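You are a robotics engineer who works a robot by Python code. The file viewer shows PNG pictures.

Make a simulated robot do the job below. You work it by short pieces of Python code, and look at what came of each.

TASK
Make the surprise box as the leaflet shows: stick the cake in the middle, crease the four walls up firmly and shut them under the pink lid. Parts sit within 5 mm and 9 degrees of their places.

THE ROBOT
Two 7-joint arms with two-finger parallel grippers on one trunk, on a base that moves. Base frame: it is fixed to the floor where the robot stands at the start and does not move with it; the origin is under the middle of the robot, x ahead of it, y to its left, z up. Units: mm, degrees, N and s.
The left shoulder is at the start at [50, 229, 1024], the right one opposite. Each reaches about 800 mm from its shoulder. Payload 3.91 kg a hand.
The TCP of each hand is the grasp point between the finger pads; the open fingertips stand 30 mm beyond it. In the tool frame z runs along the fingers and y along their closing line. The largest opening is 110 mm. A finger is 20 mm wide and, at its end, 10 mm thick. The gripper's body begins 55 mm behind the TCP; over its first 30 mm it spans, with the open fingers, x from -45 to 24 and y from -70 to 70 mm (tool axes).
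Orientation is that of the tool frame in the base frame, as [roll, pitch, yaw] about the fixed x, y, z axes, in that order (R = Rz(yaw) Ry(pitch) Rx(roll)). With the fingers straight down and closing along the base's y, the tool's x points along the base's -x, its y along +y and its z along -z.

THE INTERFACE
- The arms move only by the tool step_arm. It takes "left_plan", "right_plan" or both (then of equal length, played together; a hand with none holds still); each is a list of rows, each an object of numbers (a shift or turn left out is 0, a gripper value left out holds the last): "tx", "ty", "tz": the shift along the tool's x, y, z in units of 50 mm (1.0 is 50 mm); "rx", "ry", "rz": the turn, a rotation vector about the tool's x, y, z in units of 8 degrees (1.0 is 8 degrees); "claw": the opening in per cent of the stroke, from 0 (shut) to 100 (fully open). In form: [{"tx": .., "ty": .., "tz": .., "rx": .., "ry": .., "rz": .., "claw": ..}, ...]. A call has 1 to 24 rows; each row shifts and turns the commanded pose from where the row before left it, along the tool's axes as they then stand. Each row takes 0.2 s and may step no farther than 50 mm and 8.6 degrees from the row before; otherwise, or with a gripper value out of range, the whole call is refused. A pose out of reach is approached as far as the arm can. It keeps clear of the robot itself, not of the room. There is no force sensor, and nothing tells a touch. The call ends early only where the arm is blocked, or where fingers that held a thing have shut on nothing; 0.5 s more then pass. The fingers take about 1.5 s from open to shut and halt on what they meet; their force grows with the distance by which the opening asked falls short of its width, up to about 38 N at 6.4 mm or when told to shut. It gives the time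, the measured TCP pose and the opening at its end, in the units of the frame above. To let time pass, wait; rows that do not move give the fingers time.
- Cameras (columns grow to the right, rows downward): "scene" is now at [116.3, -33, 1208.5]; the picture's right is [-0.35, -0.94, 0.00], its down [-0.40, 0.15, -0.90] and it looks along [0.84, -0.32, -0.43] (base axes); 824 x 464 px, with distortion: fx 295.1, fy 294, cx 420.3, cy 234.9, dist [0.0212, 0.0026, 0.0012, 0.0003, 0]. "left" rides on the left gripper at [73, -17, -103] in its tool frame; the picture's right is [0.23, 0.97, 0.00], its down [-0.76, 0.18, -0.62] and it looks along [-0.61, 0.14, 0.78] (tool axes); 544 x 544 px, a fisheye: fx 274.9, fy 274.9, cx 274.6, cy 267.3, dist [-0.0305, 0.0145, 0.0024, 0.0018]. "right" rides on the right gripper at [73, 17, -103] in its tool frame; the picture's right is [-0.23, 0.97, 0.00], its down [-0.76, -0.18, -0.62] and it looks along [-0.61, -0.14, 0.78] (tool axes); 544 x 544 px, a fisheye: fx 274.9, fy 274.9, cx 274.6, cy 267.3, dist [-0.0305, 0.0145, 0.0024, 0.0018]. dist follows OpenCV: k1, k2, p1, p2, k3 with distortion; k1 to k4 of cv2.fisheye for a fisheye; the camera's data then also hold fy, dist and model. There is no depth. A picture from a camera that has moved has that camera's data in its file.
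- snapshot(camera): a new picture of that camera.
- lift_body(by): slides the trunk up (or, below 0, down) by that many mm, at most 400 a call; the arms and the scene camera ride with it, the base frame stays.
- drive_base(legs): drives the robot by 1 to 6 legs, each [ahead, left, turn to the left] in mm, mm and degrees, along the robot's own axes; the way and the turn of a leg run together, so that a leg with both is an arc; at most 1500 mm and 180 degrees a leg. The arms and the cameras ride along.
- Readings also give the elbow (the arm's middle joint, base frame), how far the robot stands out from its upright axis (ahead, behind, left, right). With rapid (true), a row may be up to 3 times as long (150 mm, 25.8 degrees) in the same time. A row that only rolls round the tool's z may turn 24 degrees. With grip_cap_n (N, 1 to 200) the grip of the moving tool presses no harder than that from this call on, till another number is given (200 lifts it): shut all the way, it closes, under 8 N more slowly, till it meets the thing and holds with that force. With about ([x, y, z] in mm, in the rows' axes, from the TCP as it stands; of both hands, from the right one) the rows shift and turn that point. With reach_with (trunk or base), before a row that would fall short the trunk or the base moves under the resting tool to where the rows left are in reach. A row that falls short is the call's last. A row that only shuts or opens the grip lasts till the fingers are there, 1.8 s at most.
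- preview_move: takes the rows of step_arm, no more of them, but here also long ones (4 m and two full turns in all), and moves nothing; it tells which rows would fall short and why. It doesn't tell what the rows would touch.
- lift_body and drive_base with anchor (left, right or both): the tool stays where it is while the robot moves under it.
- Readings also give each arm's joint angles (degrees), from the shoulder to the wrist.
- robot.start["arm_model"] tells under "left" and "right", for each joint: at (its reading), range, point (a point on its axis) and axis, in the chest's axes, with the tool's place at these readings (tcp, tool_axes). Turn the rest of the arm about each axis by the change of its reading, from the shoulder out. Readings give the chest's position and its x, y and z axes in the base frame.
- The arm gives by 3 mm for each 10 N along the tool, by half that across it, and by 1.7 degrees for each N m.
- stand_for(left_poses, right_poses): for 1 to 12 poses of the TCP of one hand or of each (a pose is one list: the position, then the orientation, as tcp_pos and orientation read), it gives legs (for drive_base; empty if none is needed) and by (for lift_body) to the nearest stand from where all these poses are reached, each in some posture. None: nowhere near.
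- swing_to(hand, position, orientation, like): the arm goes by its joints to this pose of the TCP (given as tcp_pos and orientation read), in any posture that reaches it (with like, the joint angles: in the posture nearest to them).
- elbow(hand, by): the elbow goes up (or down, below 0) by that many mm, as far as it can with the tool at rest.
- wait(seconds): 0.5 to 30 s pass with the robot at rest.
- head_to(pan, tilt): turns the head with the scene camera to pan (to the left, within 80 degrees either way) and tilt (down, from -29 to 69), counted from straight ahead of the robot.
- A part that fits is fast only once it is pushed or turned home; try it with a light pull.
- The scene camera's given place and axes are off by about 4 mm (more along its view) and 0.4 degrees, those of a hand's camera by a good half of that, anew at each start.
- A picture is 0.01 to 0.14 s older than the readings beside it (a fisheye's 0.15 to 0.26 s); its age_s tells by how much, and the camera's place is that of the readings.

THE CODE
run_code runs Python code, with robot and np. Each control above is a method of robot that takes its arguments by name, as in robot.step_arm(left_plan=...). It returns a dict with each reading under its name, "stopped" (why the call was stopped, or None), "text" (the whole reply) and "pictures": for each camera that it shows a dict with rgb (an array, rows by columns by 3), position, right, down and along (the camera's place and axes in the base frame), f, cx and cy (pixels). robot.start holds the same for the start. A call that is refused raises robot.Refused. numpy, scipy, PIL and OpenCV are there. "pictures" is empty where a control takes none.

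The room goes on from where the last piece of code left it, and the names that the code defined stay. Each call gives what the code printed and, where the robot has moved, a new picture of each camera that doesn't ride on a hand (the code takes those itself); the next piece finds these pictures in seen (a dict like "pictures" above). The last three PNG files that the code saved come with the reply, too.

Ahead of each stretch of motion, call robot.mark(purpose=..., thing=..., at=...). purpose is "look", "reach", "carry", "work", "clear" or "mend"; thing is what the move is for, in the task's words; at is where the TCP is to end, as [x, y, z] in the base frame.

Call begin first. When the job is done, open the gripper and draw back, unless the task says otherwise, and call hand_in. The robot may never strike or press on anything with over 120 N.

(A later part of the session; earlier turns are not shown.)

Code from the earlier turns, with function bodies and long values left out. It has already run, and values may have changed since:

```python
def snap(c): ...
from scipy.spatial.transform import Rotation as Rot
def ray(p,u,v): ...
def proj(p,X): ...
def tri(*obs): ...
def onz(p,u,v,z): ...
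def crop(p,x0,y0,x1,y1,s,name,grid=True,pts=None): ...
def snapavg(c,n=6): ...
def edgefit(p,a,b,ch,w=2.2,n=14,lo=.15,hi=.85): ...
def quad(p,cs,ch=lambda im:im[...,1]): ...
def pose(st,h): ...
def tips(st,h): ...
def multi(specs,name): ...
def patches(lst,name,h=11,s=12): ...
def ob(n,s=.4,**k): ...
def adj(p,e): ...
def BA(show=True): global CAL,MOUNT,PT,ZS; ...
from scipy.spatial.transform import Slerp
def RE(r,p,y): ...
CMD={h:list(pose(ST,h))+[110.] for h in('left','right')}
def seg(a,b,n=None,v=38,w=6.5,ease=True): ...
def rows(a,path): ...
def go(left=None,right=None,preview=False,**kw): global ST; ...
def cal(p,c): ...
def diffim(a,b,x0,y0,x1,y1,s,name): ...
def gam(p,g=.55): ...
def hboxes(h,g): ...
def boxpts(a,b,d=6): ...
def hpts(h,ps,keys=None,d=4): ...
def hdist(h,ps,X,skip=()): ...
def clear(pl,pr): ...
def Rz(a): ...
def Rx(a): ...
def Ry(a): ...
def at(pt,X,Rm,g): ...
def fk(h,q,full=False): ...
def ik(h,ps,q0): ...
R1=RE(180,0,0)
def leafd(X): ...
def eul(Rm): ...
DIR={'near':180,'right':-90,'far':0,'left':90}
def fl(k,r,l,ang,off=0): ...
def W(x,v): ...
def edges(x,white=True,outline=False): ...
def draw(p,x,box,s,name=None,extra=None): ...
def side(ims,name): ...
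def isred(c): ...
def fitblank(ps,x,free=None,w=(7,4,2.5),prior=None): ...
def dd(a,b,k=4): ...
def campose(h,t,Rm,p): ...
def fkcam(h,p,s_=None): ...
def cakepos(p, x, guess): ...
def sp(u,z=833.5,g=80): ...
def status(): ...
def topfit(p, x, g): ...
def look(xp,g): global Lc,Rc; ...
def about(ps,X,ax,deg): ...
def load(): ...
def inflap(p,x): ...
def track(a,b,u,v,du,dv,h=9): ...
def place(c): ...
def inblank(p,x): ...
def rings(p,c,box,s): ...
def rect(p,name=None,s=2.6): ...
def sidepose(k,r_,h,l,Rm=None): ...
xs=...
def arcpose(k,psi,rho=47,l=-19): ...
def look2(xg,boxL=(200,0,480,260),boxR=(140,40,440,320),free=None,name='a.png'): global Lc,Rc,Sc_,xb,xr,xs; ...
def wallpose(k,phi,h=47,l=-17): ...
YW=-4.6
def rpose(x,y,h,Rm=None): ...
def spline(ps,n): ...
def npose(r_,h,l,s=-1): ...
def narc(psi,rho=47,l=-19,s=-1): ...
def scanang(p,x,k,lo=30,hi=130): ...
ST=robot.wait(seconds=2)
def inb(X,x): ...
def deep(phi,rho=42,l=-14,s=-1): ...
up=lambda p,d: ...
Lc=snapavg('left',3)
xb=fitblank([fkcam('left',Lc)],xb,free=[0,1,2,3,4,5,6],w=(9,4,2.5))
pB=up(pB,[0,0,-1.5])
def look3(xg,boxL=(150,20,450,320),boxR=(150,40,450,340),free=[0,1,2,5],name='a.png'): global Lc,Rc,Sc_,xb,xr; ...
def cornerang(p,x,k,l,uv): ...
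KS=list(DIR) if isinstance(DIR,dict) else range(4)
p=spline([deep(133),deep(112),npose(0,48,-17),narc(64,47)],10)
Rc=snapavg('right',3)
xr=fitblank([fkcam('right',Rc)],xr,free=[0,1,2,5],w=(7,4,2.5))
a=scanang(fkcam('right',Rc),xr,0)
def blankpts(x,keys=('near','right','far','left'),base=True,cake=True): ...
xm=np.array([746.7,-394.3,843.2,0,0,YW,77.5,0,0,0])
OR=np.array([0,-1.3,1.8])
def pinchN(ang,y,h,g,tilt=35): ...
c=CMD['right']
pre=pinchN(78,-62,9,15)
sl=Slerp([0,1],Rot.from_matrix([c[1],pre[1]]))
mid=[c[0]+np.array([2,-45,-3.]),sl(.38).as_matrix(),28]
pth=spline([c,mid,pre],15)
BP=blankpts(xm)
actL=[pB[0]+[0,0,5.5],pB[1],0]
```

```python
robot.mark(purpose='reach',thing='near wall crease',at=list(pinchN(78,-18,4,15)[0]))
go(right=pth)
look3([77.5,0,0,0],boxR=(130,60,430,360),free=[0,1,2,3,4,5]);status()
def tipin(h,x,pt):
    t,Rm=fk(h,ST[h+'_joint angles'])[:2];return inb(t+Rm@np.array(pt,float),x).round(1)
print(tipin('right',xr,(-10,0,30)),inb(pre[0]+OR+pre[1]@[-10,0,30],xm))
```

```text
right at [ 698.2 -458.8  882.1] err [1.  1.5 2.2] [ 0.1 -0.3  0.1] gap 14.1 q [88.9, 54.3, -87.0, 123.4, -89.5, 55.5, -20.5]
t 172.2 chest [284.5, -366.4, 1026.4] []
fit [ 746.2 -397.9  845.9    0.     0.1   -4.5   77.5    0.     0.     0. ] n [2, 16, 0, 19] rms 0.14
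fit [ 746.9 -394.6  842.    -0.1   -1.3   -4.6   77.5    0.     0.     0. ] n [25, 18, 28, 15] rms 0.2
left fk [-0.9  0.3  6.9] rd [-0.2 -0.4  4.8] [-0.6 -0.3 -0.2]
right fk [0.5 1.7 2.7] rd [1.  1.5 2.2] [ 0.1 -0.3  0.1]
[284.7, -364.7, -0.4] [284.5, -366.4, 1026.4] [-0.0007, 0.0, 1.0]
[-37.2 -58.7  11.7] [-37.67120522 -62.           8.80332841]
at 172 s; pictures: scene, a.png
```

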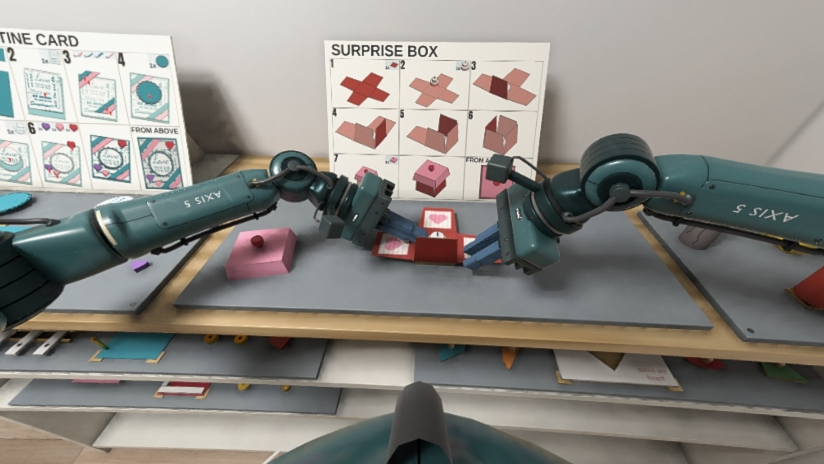

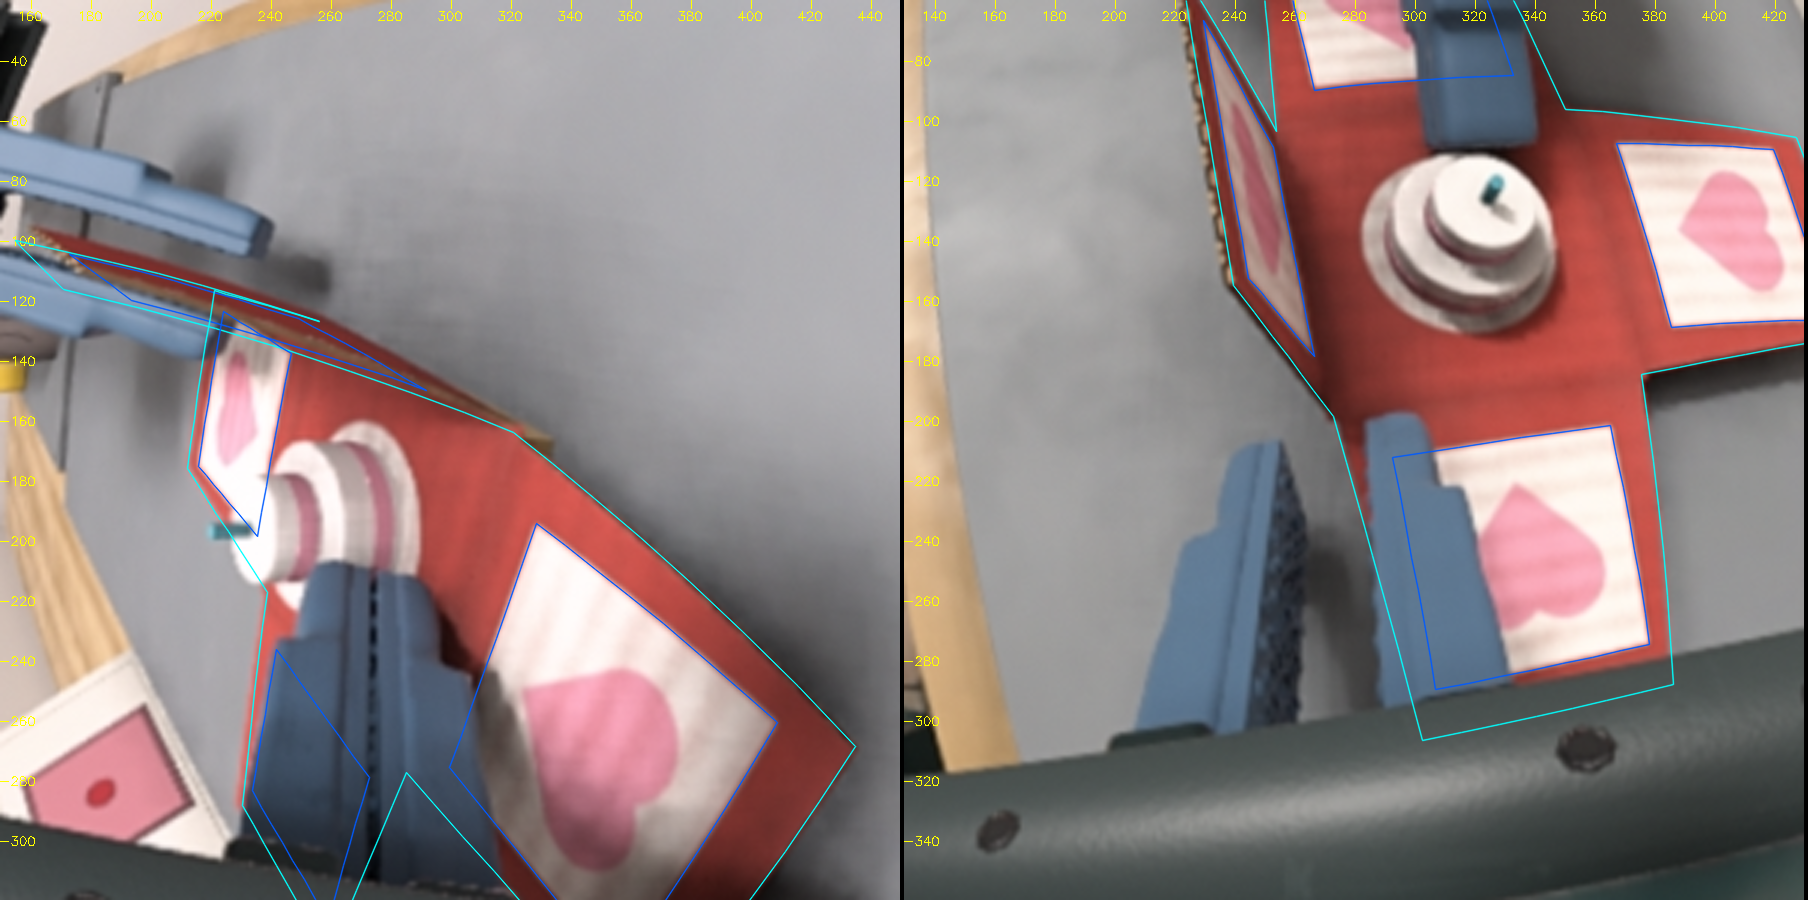

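```python
OR=np.array([0.3,1.0,2.3])
q=pinchN(84,-11,3.0,15)
go(right=spline([pre,pinchN(78,-36,6,15),q],7))
look3([80,0,0,0],boxR=(130,60,430,360),free=[0,1,2,3,4,5]);status()
print(tipin('right',xr,(-10,0,30)))
```

```text
right at [ 704.9 -412.   875.2] err [-0.7  0.1  1.2] [-0.3 -0.2 -0.2] gap 14.1 q [89.6, 43.9, -88.3, 116.5, -86.6, 56.3, -15.9]
t 174.0 chest [283.9, -366.2, 1025.1] []
fit [ 744.9 -398.2  845.3    0.     0.    -4.6   80.     0.     0.     0. ] n [1, 11, 0, 19] rms 0.31
fit [ 746.3 -393.4  842.3    0.2   -2.4   -4.9   80.     0.     0.     0. ] n [23, 5, 28, 14] rms 0.48
left fk [-2.3  0.1  6.6] rd [-0.2 -0.4  4.8] [-0.6 -0.3 -0.2]
right fk [-1.2  1.6  2.4] rd [-0.7  0.1  1.2] [-0.3 -0.2 -0.2]
[284.7, -364.7, -0.4] [283.9, -366.2, 1025.1] [-0.0006, 0.0001, 1.0]
[-36.8 -11.8   5.6]
at 174 s; pictures: scene, a.png
```

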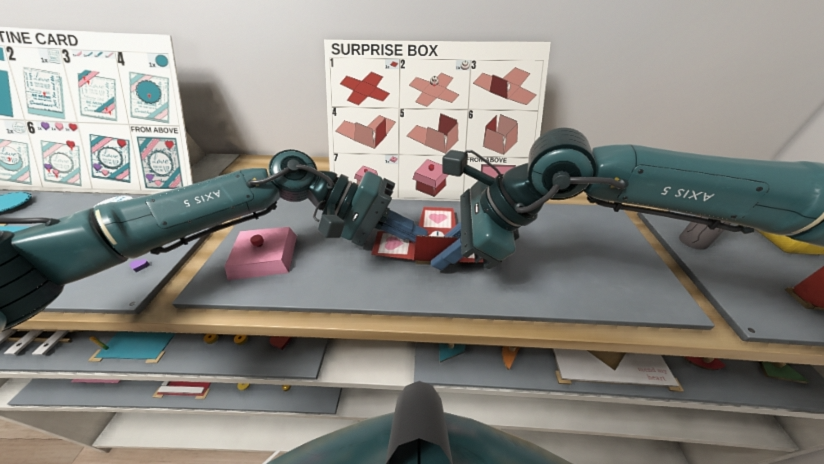

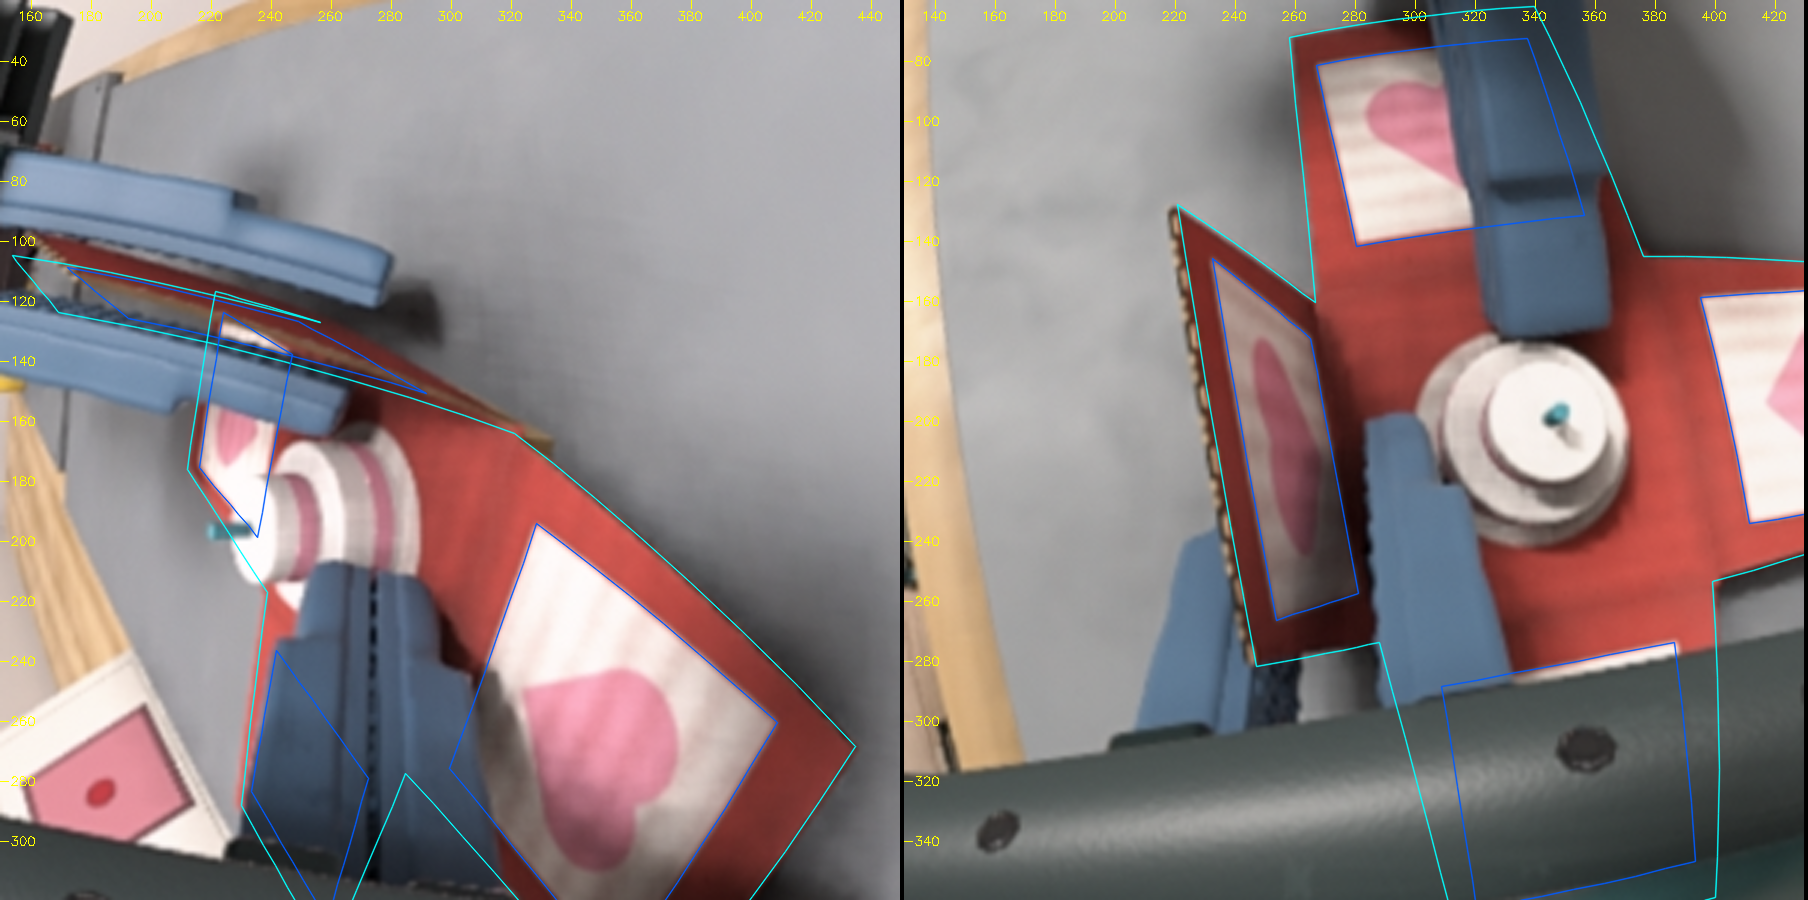

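```python
OR=np.array([-0.3,0.5,4.0])
q1=pinchN(88,-11,2.5,0);q2=pinchN(98,-11,2.5,0);q3=pinchN(98,-11,0.0,0)
robot.mark(purpose='work',thing='near wall crease',at=list(q3[0]))
go(right=seg(CMD['right'],q1,2)+[q1]+seg(q1,q2,4),grip_cap_n=35)
go(right=seg(q2,q3,2)+[q3]*7)
look3([98,0,0,0],boxR=(130,60,430,360),free=[0,1,2,3,4,5],name='b.png');status();print(tipin('right',xr,(-10,0,30)))
q4=pinchN(96,-12,3,14);q5=pinchN(86,-16,4,16)
robot.mark(purpose='clear',thing='near wall crease',at=list(q5[0]))
go(right=[q4,q4,q4]+seg(q4,q5,4))
look3([85,0,0,0],boxR=(130,60,430,360),free=[0,1,2,3,4,5]);print(scanang(fkcam('right',Rc),xr,0))
```

```text
right at [ 714.3 -414.2  875.3] err [ 0.  -2.   3.6] [ 0.3 -0.2 -0. ] gap 0.5 q [87.1, 41.1, -85.6, 106.0, -71.0, 63.0, -22.8]
t 175.7 chest [283.7, -366.4, 1025.1] []
right at [ 714.2 -413.9  875.3] err [ 0.3 -1.7  6.1] [ 0.1 -0.4 -0.1] gap 0.5 q [87.1, 41.2, -85.6, 106.2, -71.3, 62.8, -22.6]
t 177.5 chest [283.6, -366.3, 1025.1] []
fit [ 745.2 -397.8  845.3   -0.1   -0.    -4.8   98.     0.     0.     0. ] n [0, 6, 0, 19] rms 0.1
fit [ 746.  -394.8  843.2   -0.2   -0.6   -4.6   98.     0.     0.     0. ] n [13, 3, 28, 18] rms 0.2
left fk [-1.7  0.5  6.5] rd [-0.2 -0.3  4.9] [-0.6 -0.5  0.1]
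right fk [-1.2 -0.5  6.6] rd [ 0.3 -1.7  6.1] [ 0.1 -0.4 -0.1]
[284.7, -364.7, -0.4] [283.6, -366.3, 1025.1] [-0.0012, -0.0001, 1.0]
[-35.7 -11.5   2.9]
right at [ 706.5 -416.5  876.5] err [-0.4  0.2  3.1] [0.2 0.1 0.1] gap 14.4 q [88.6, 44.4, -87.0, 114.9, -83.3, 57.5, -18.3]
t 179.2 chest [283.9, -366.2, 1025.1] []
fit [ 746.1 -397.3  846.    -0.     0.1   -4.3   85.     0.     0.     0. ] n [0, 8, 0, 19] rms 0.12
fit [ 745.6 -393.9  843.5    0.3   -4.5   -4.9   85.     0.     0.     0. ] n [25, 5, 28, 14] rms 0.78
(np.float64(49.19266004747299), np.float64(85.0))
at 179 s; pictures: scene, b.png, a.png
```

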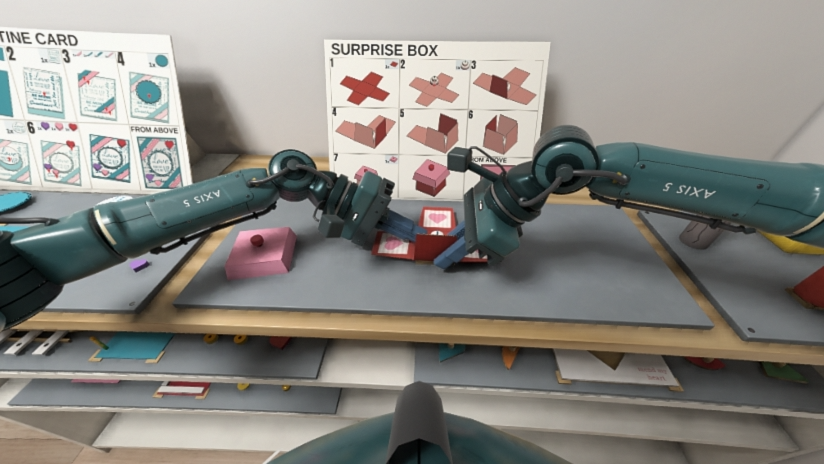

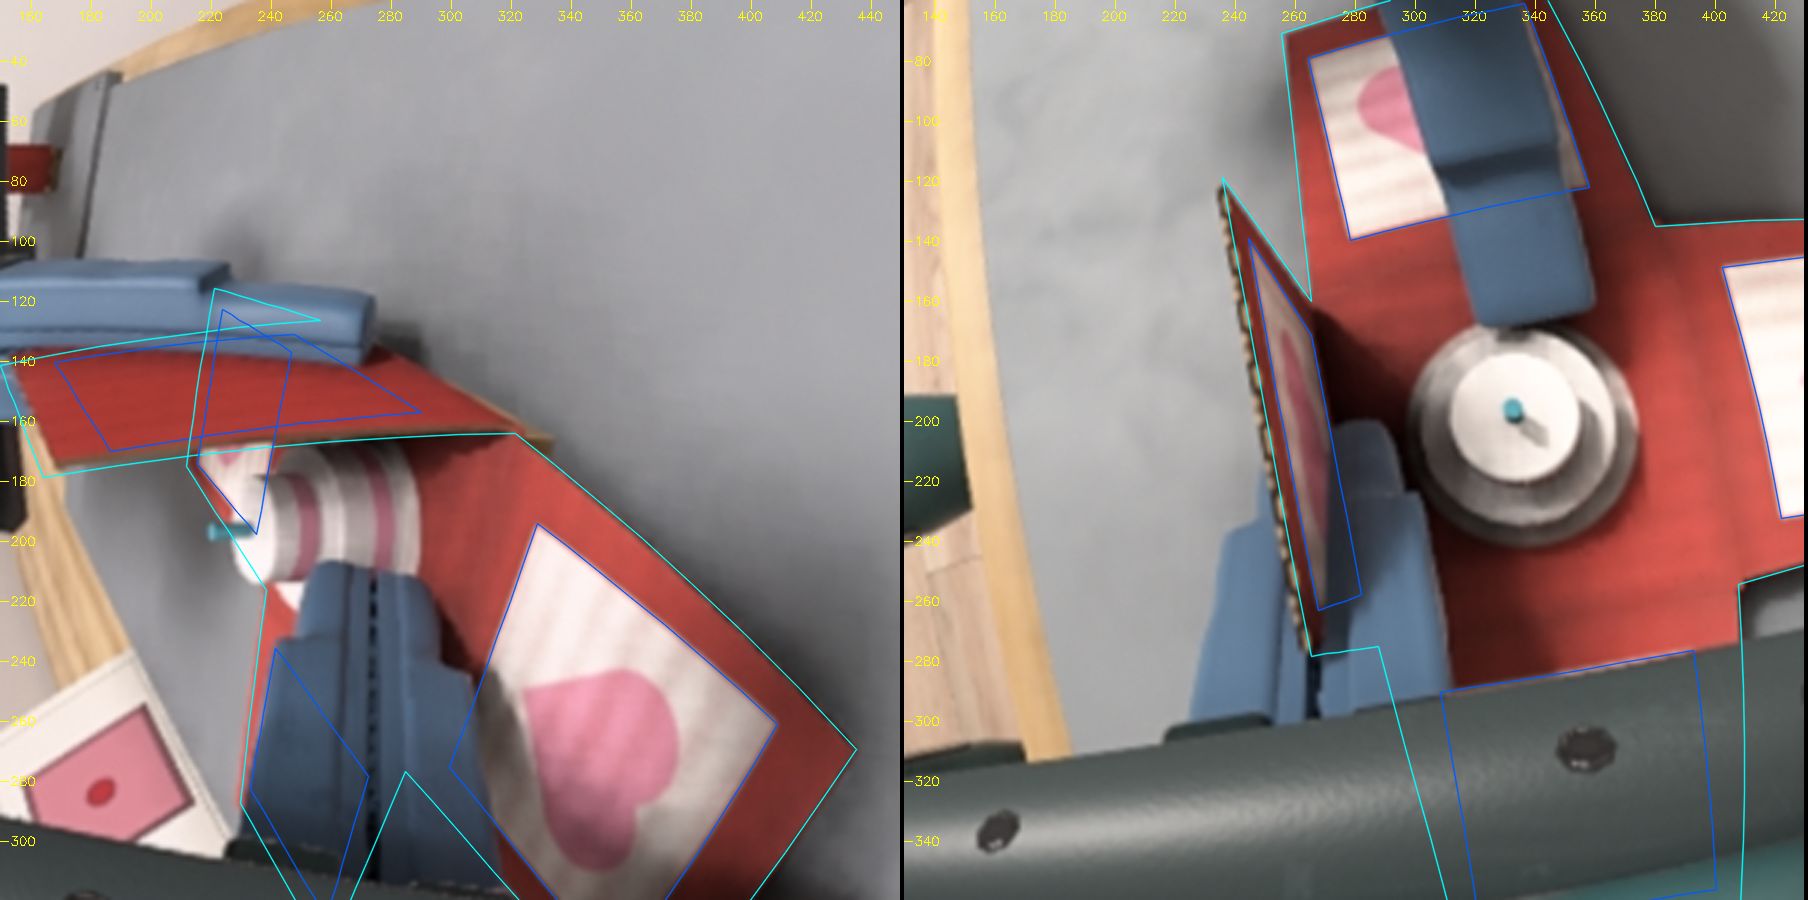

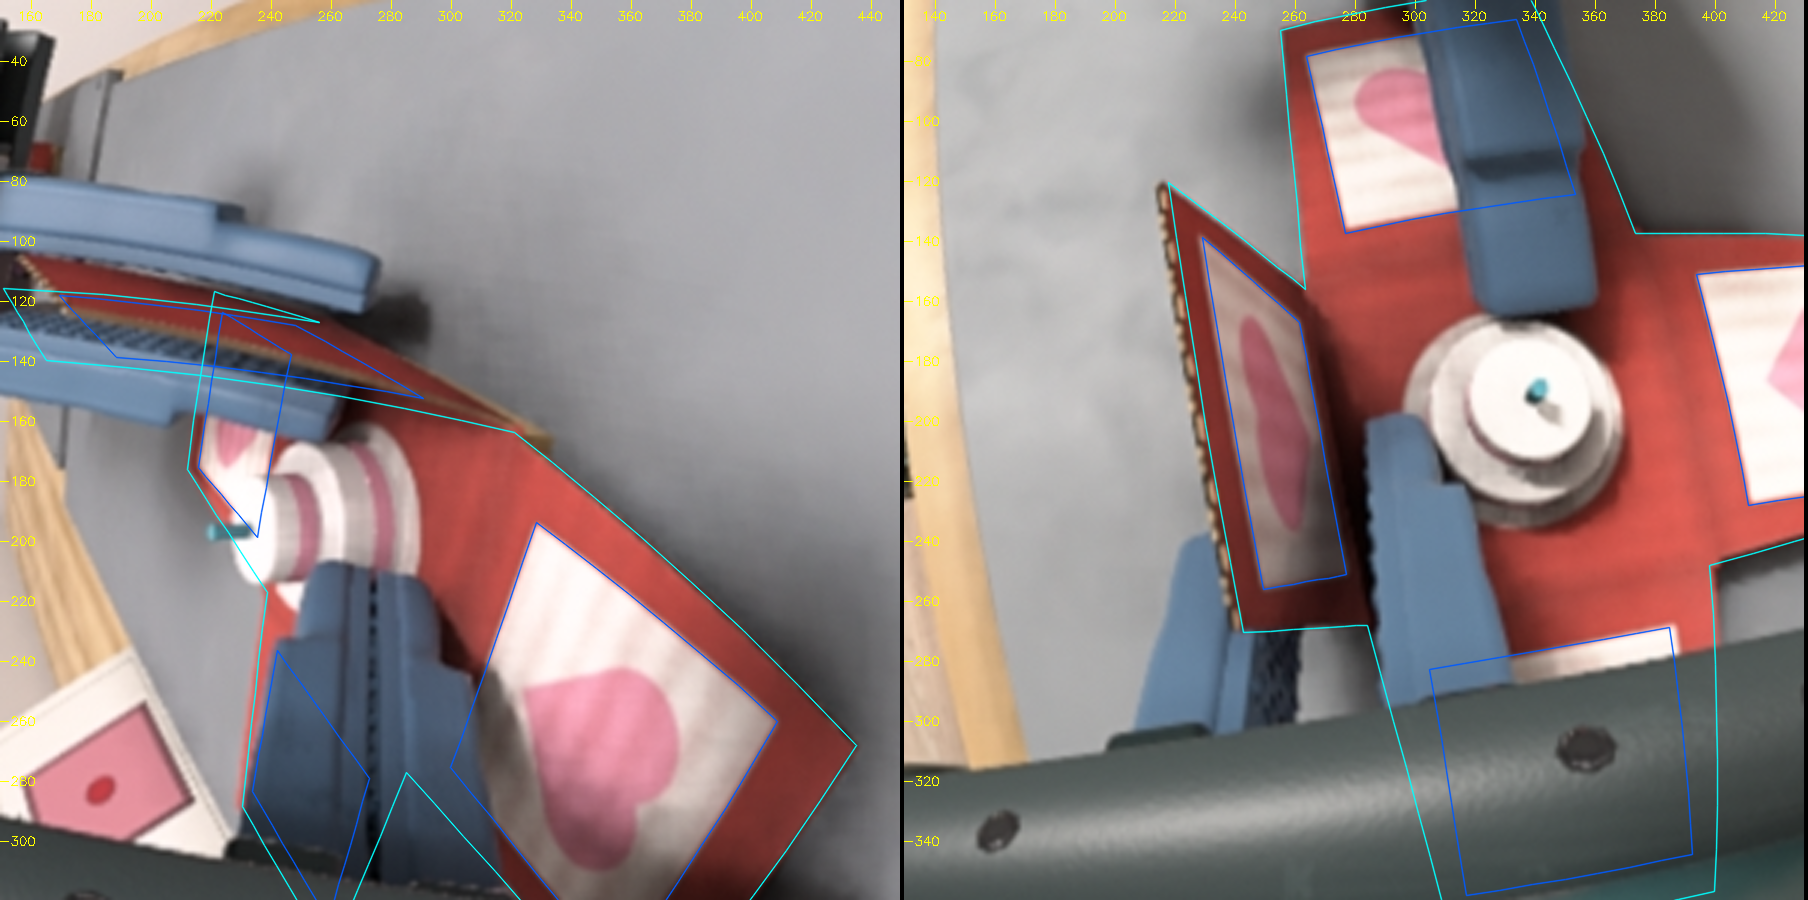

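```python
xr[3:7]=[0,-.7,-4.6,81];xr=fitblank([fkcam('right',Rc)],xr,free=[0,1,2,3,4,5,6],w=(4,2.5,2))
print([tipin('right',xr,p) for p in((-10,0,30),(10,-7.2,-15),(10,-7.2,-25))])
xb[6]=xr[6]
side([draw(fkcam('left',Lc),xb,(130,60,330,200),4),draw(fkcam('right',Rc),xr,(200,180,400,320),4)],'a.png')
```

```text
fit [ 746.4 -394.1  844.2   -0.3   -1.9   -4.3   81.7    0.     0.     0. ] n [25, 6, 28, 14] rms 0.21
[array([-35.9, -15.1,   4. ]), array([-44.8, -24.9,  52. ]), array([-45.1, -30.7,  60.1])]
at 179 s; pictures: a.png
```

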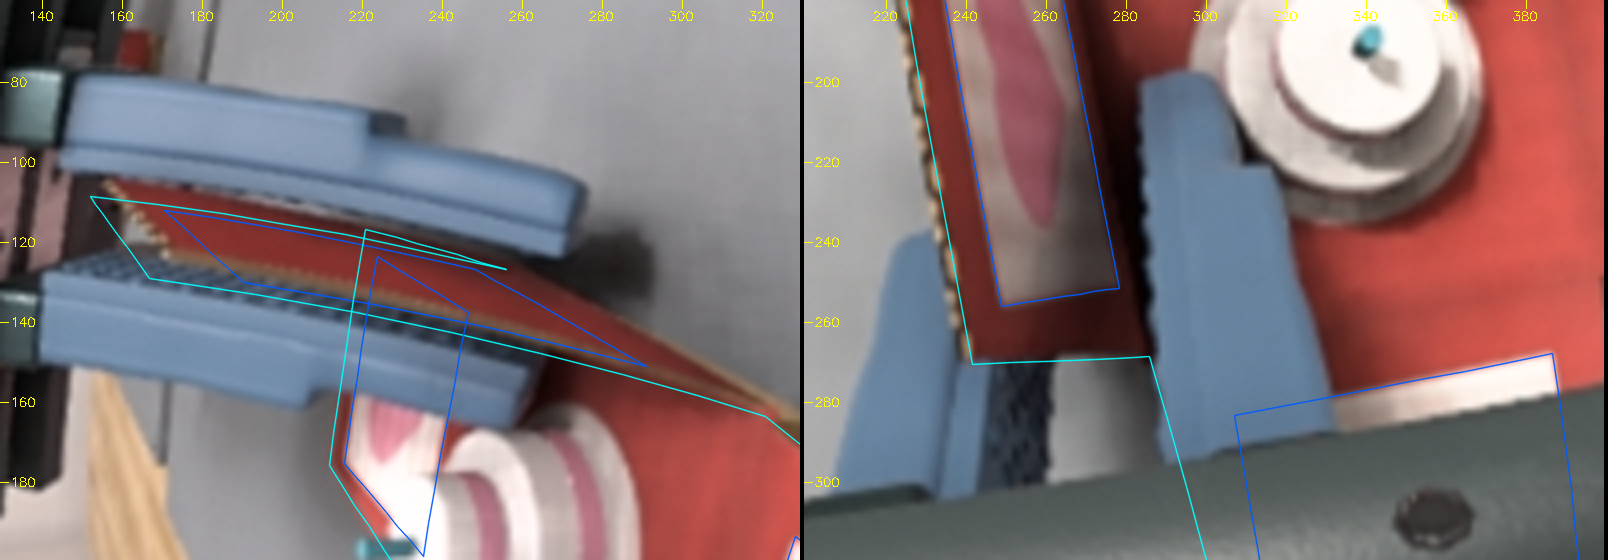

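```python
q6=pinchN(76,-24,5,16)
go(right=seg(q5,q6,4))
look3([77,0,0,0],boxR=(130,60,430,360),free=[0,1,2,3,4,5,6])
print([tipin('right',xr,p) for p in((-10,0,30),(10,-7.2,-5),(10,-7.2,-15))])
```

```text
right at [ 701.3 -423.9  875.9] err [1.1 0.3 2.4] [0.1 0.  0.1] gap 14.4 q [89.9, 47.9, -89.7, 122.5, -95.9, 53.2, -13.6]
t 180.5 chest [285.1, -367.0, 1024.6] []
fit [ 747.2 -398.6  844.7   -0.1    0.1   -4.3   77.7    0.     0.     0. ] n [2, 11, 0, 19] rms 0.19
fit [ 748.6 -395.   842.3   -0.2   -0.9   -4.3   77.     0.     0.     0. ] n [25, 7, 28, 15] rms 0.22
[array([-36.7, -23.7,   3.6]), array([-52.8, -27.5,  41. ]), array([-54.7, -33.2,  49. ])]
at 180 s; pictures: scene, a.png
```

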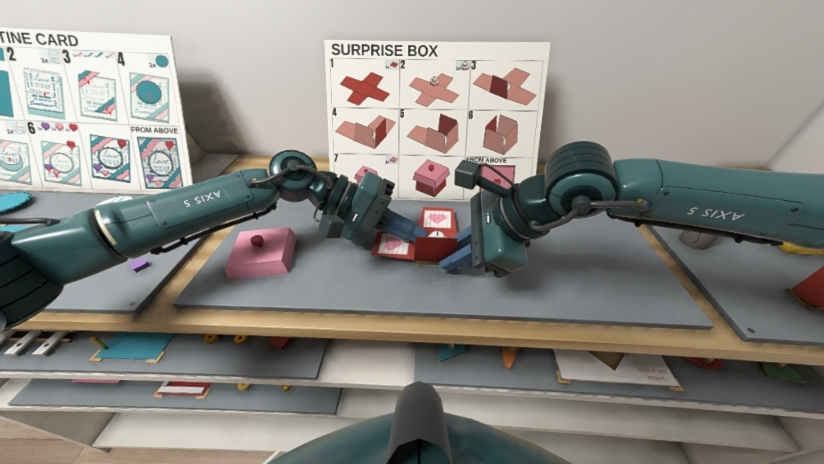

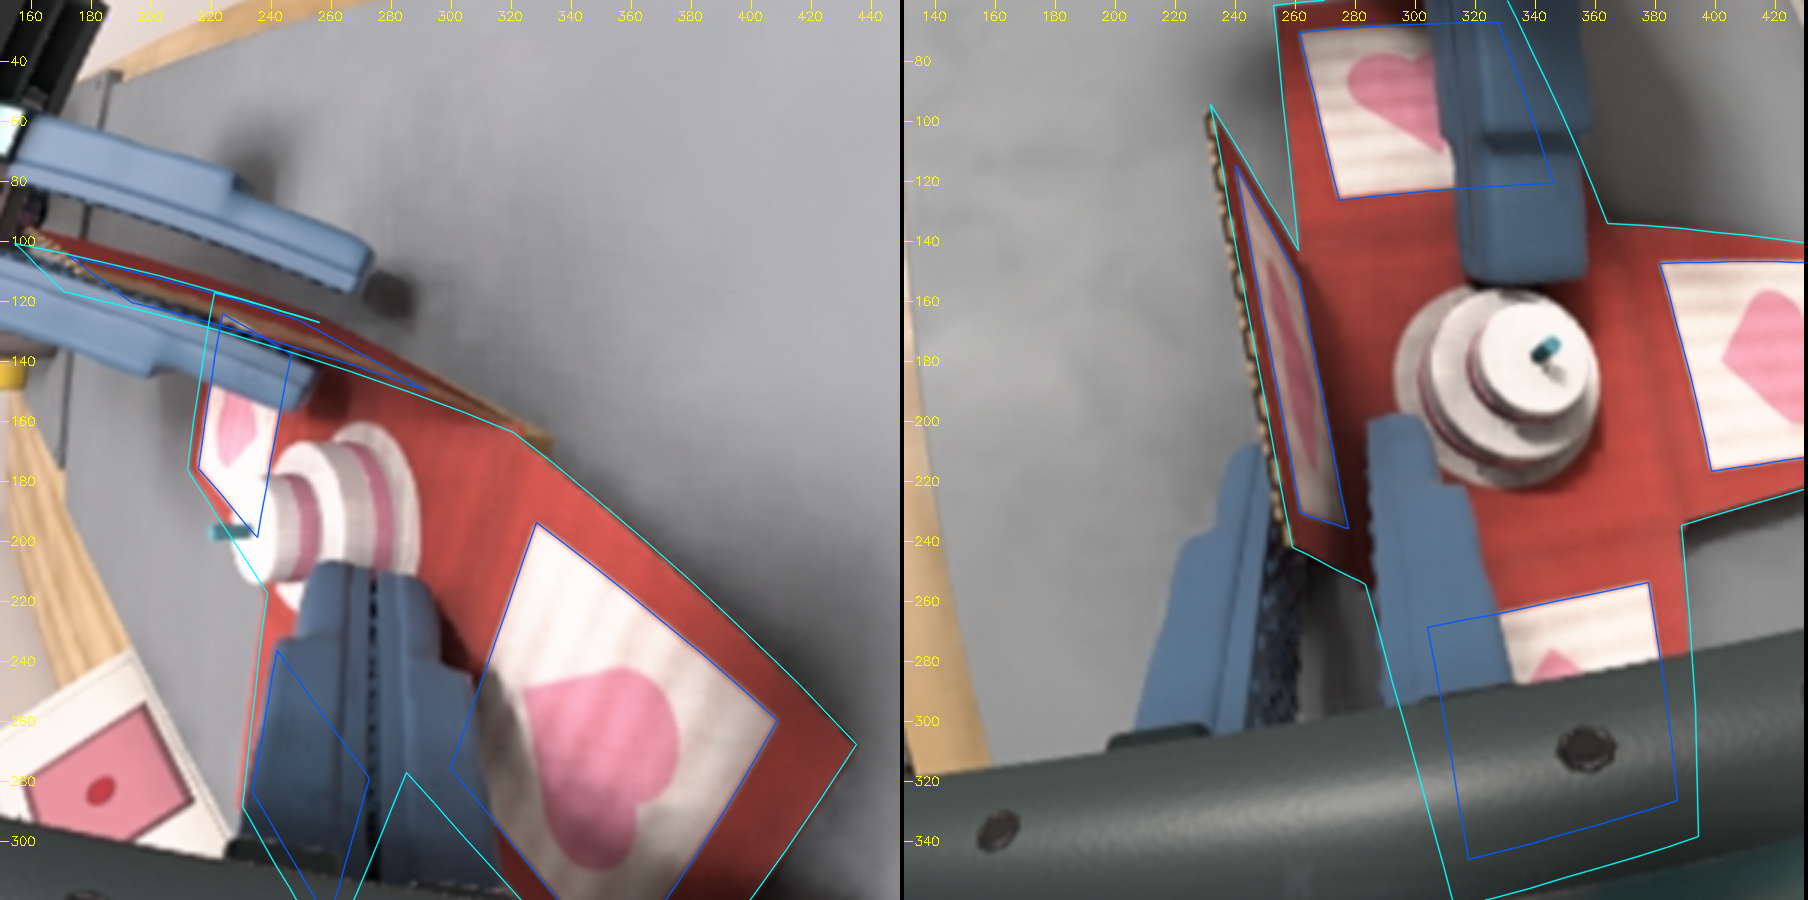

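```python
OR=np.array([0.,0.3,2.3]);xm[5]=-4.4
def pushN(ang,y,rho=42,off=1.8,lean=86,g=15):
    Rm=Rz(YW)@Ry(lean-90)@Rx(38)@R1@Rz(-90)
    X=W(xm,np.array([-35,y,0])+Ry(ang-90)@[-off,0,rho])
    return at((-10,g/2+9.7,30),X-OR,Rm,g)
p1=spline([q6,pinchN(77,-56,16,15),pushN(77,-60,26,8,80),pushN(77,-30,34,8,82)],10)
p2=spline([p1[-1],pushN(95,-21,40),pushN(115,-19),pushN(135.5,-18)],12)
BP=blankpts(np.r_[xm[:6],77,0,0,0]);print([hdist('right',up(p,OR),BP)[0] for p in p1],clear(actL,p2[-1]))
robot.mark(purpose='work',thing='near wall',at=list(p2[-1][0]))
if min(hdist('right',up(p,OR),BP)[0] for p in p1)>2:
    go(right=p1+p2)
    look3([136,0,0,0],boxR=(130,60,430,360),free=[0,1,2,5]);print(tipin('right',xr,(-10,17.2,30)));status()
```

```text
[7.1, 6.4, 6.8, 10.3, 10.4, 13.4, 12.4, 6.9, 5.5, 2.7] (28.0, 'tip+', 'R')
right at [ 718.4 -420.9  901. ] err [-0.6  0.2  0.9] [-0.1 -0.2 -0.2] gap 14.4 q [91.1, 45.6, -85.9, 113.0, -78.0, 57.2, -21.9]
t 185.3 chest [283.7, -367.0, 1021.7] []
fit [ 745.1 -398.5  845.    -0.1    0.1   -4.5  136.     0.     0.     0. ] n [0, 8, 0, 19] rms 0.12
fit [ 747.2 -395.   841.5   -0.2   -0.9   -4.4  136.     0.     0.     0. ] n [0, 4, 28, 13] rms 0.19
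[ -8.3 -18.   31. ]
left fk [-2.  -0.2  6. ] rd [-0.5 -0.4  5.9] [-0.5 -0.4 -0. ]
right fk [-2.  -0.   0.8] rd [-0.6  0.2  0.9] [-0.1 -0.2 -0.2]
[284.7, -364.7, -0.4] [283.7, -367.0, 1021.7] [-0.0006, 0.0001, 1.0]
at 185 s; pictures: scene, a.png
```

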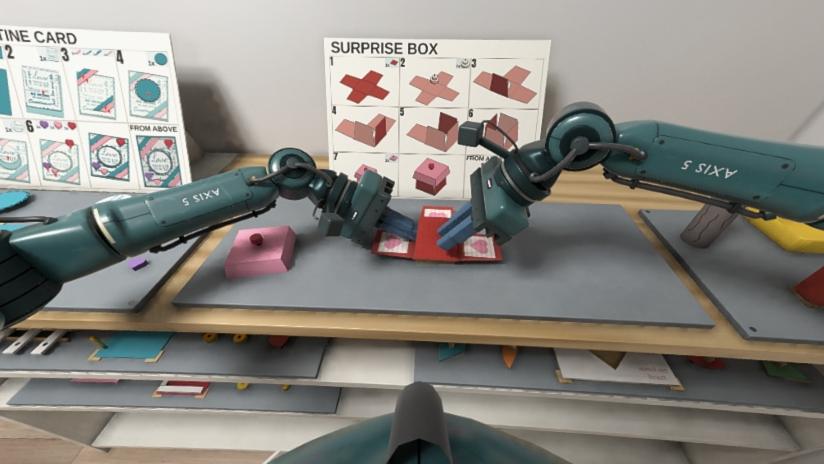

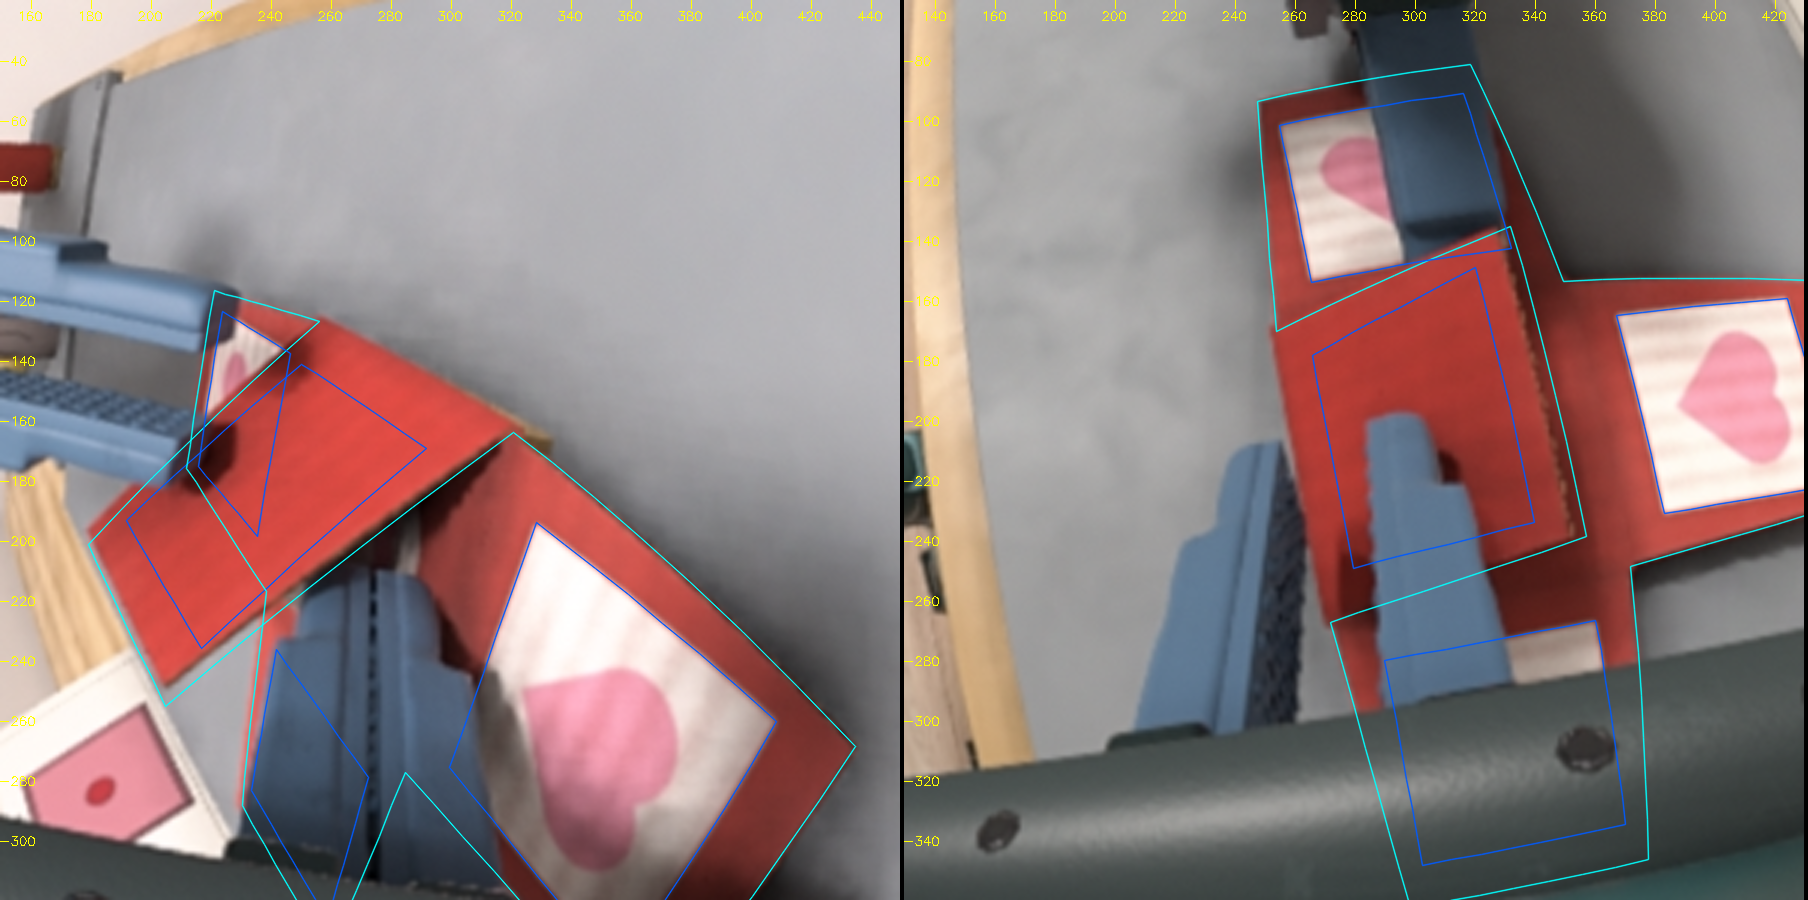

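```python
pk2=pushN(138.8,-18)
go(right=seg(CMD['right'],pk2,2))
ST=robot.wait(seconds=14)
look3([136,0,0,0],boxR=(130,60,430,360),free=[0,1,2,5],name='b.png');print(tipin('right',xr,(-10,17.2,30)))
p=spline([pk2,pushN(115,-19),pushN(95,-21,40),pushN(77,-26,38,5,82)],10)
robot.mark(purpose='clear',thing='near wall',at=list(p[-1][0]))
go(right=p)
Rc=snapavg('right',3);xr=fitblank([fkcam('right',Rc)],xr,free=[0,1,2,5],w=(7,4,2.5));a=scanang(fkcam('right',Rc),xr,0);print(a)
look3([82,0,0,0],boxR=(130,60,430,360),free=[0,1,2,5])
```

```text
right at [ 717.8 -420.6  901.1] err [-2.9  0.6  2.7] [-0.1 -0.2 -0.2] gap 14.1 q [91.0, 45.5, -85.9, 112.7, -78.0, 57.2, -22.2]
t 185.8 chest [283.5, -367.0, 1021.7] []
fit [ 746.  -398.6  845.    -0.1    0.1   -3.7  136.     0.     0.     0. ] n [2, 7, 0, 19] rms 0.63
fit [ 747.8 -395.3  842.5   -0.2   -0.9   -3.7  136.     0.     0.     0. ] n [0, 4, 28, 13] rms 0.2
[ -6.9 -17.8  29.6]
right at [ 673.2 -427.   902.2] err [-1.3 -1.3 -1.7] [ 0.1  0.  -0.1] gap 14.2 q [92.2, 50.7, -86.0, 125.3, -85.2, 55.0, -13.5]
t 202.0 chest [283.7, -367.0, 1021.7] []
fit [ 746.6 -395.6  842.1   -0.2   -0.9   -3.5  136.     0.     0.     0. ] n [0, 13, 28, 16] rms 0.15
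(np.float64(16.26505212311034), np.float64(122.5))
fit [ 746.8 -398.3  845.1   -0.1    0.1   -3.4   82.     0.     0.     0. ] n [1, 16, 0, 19] rms 0.45
fit [ 745.3 -395.7  843.5   -0.2   -0.9   -3.6   82.     0.     0.     0. ] n [13, 13, 28, 15] rms 0.77
at 202 s; pictures: scene, b.png, a.png
```

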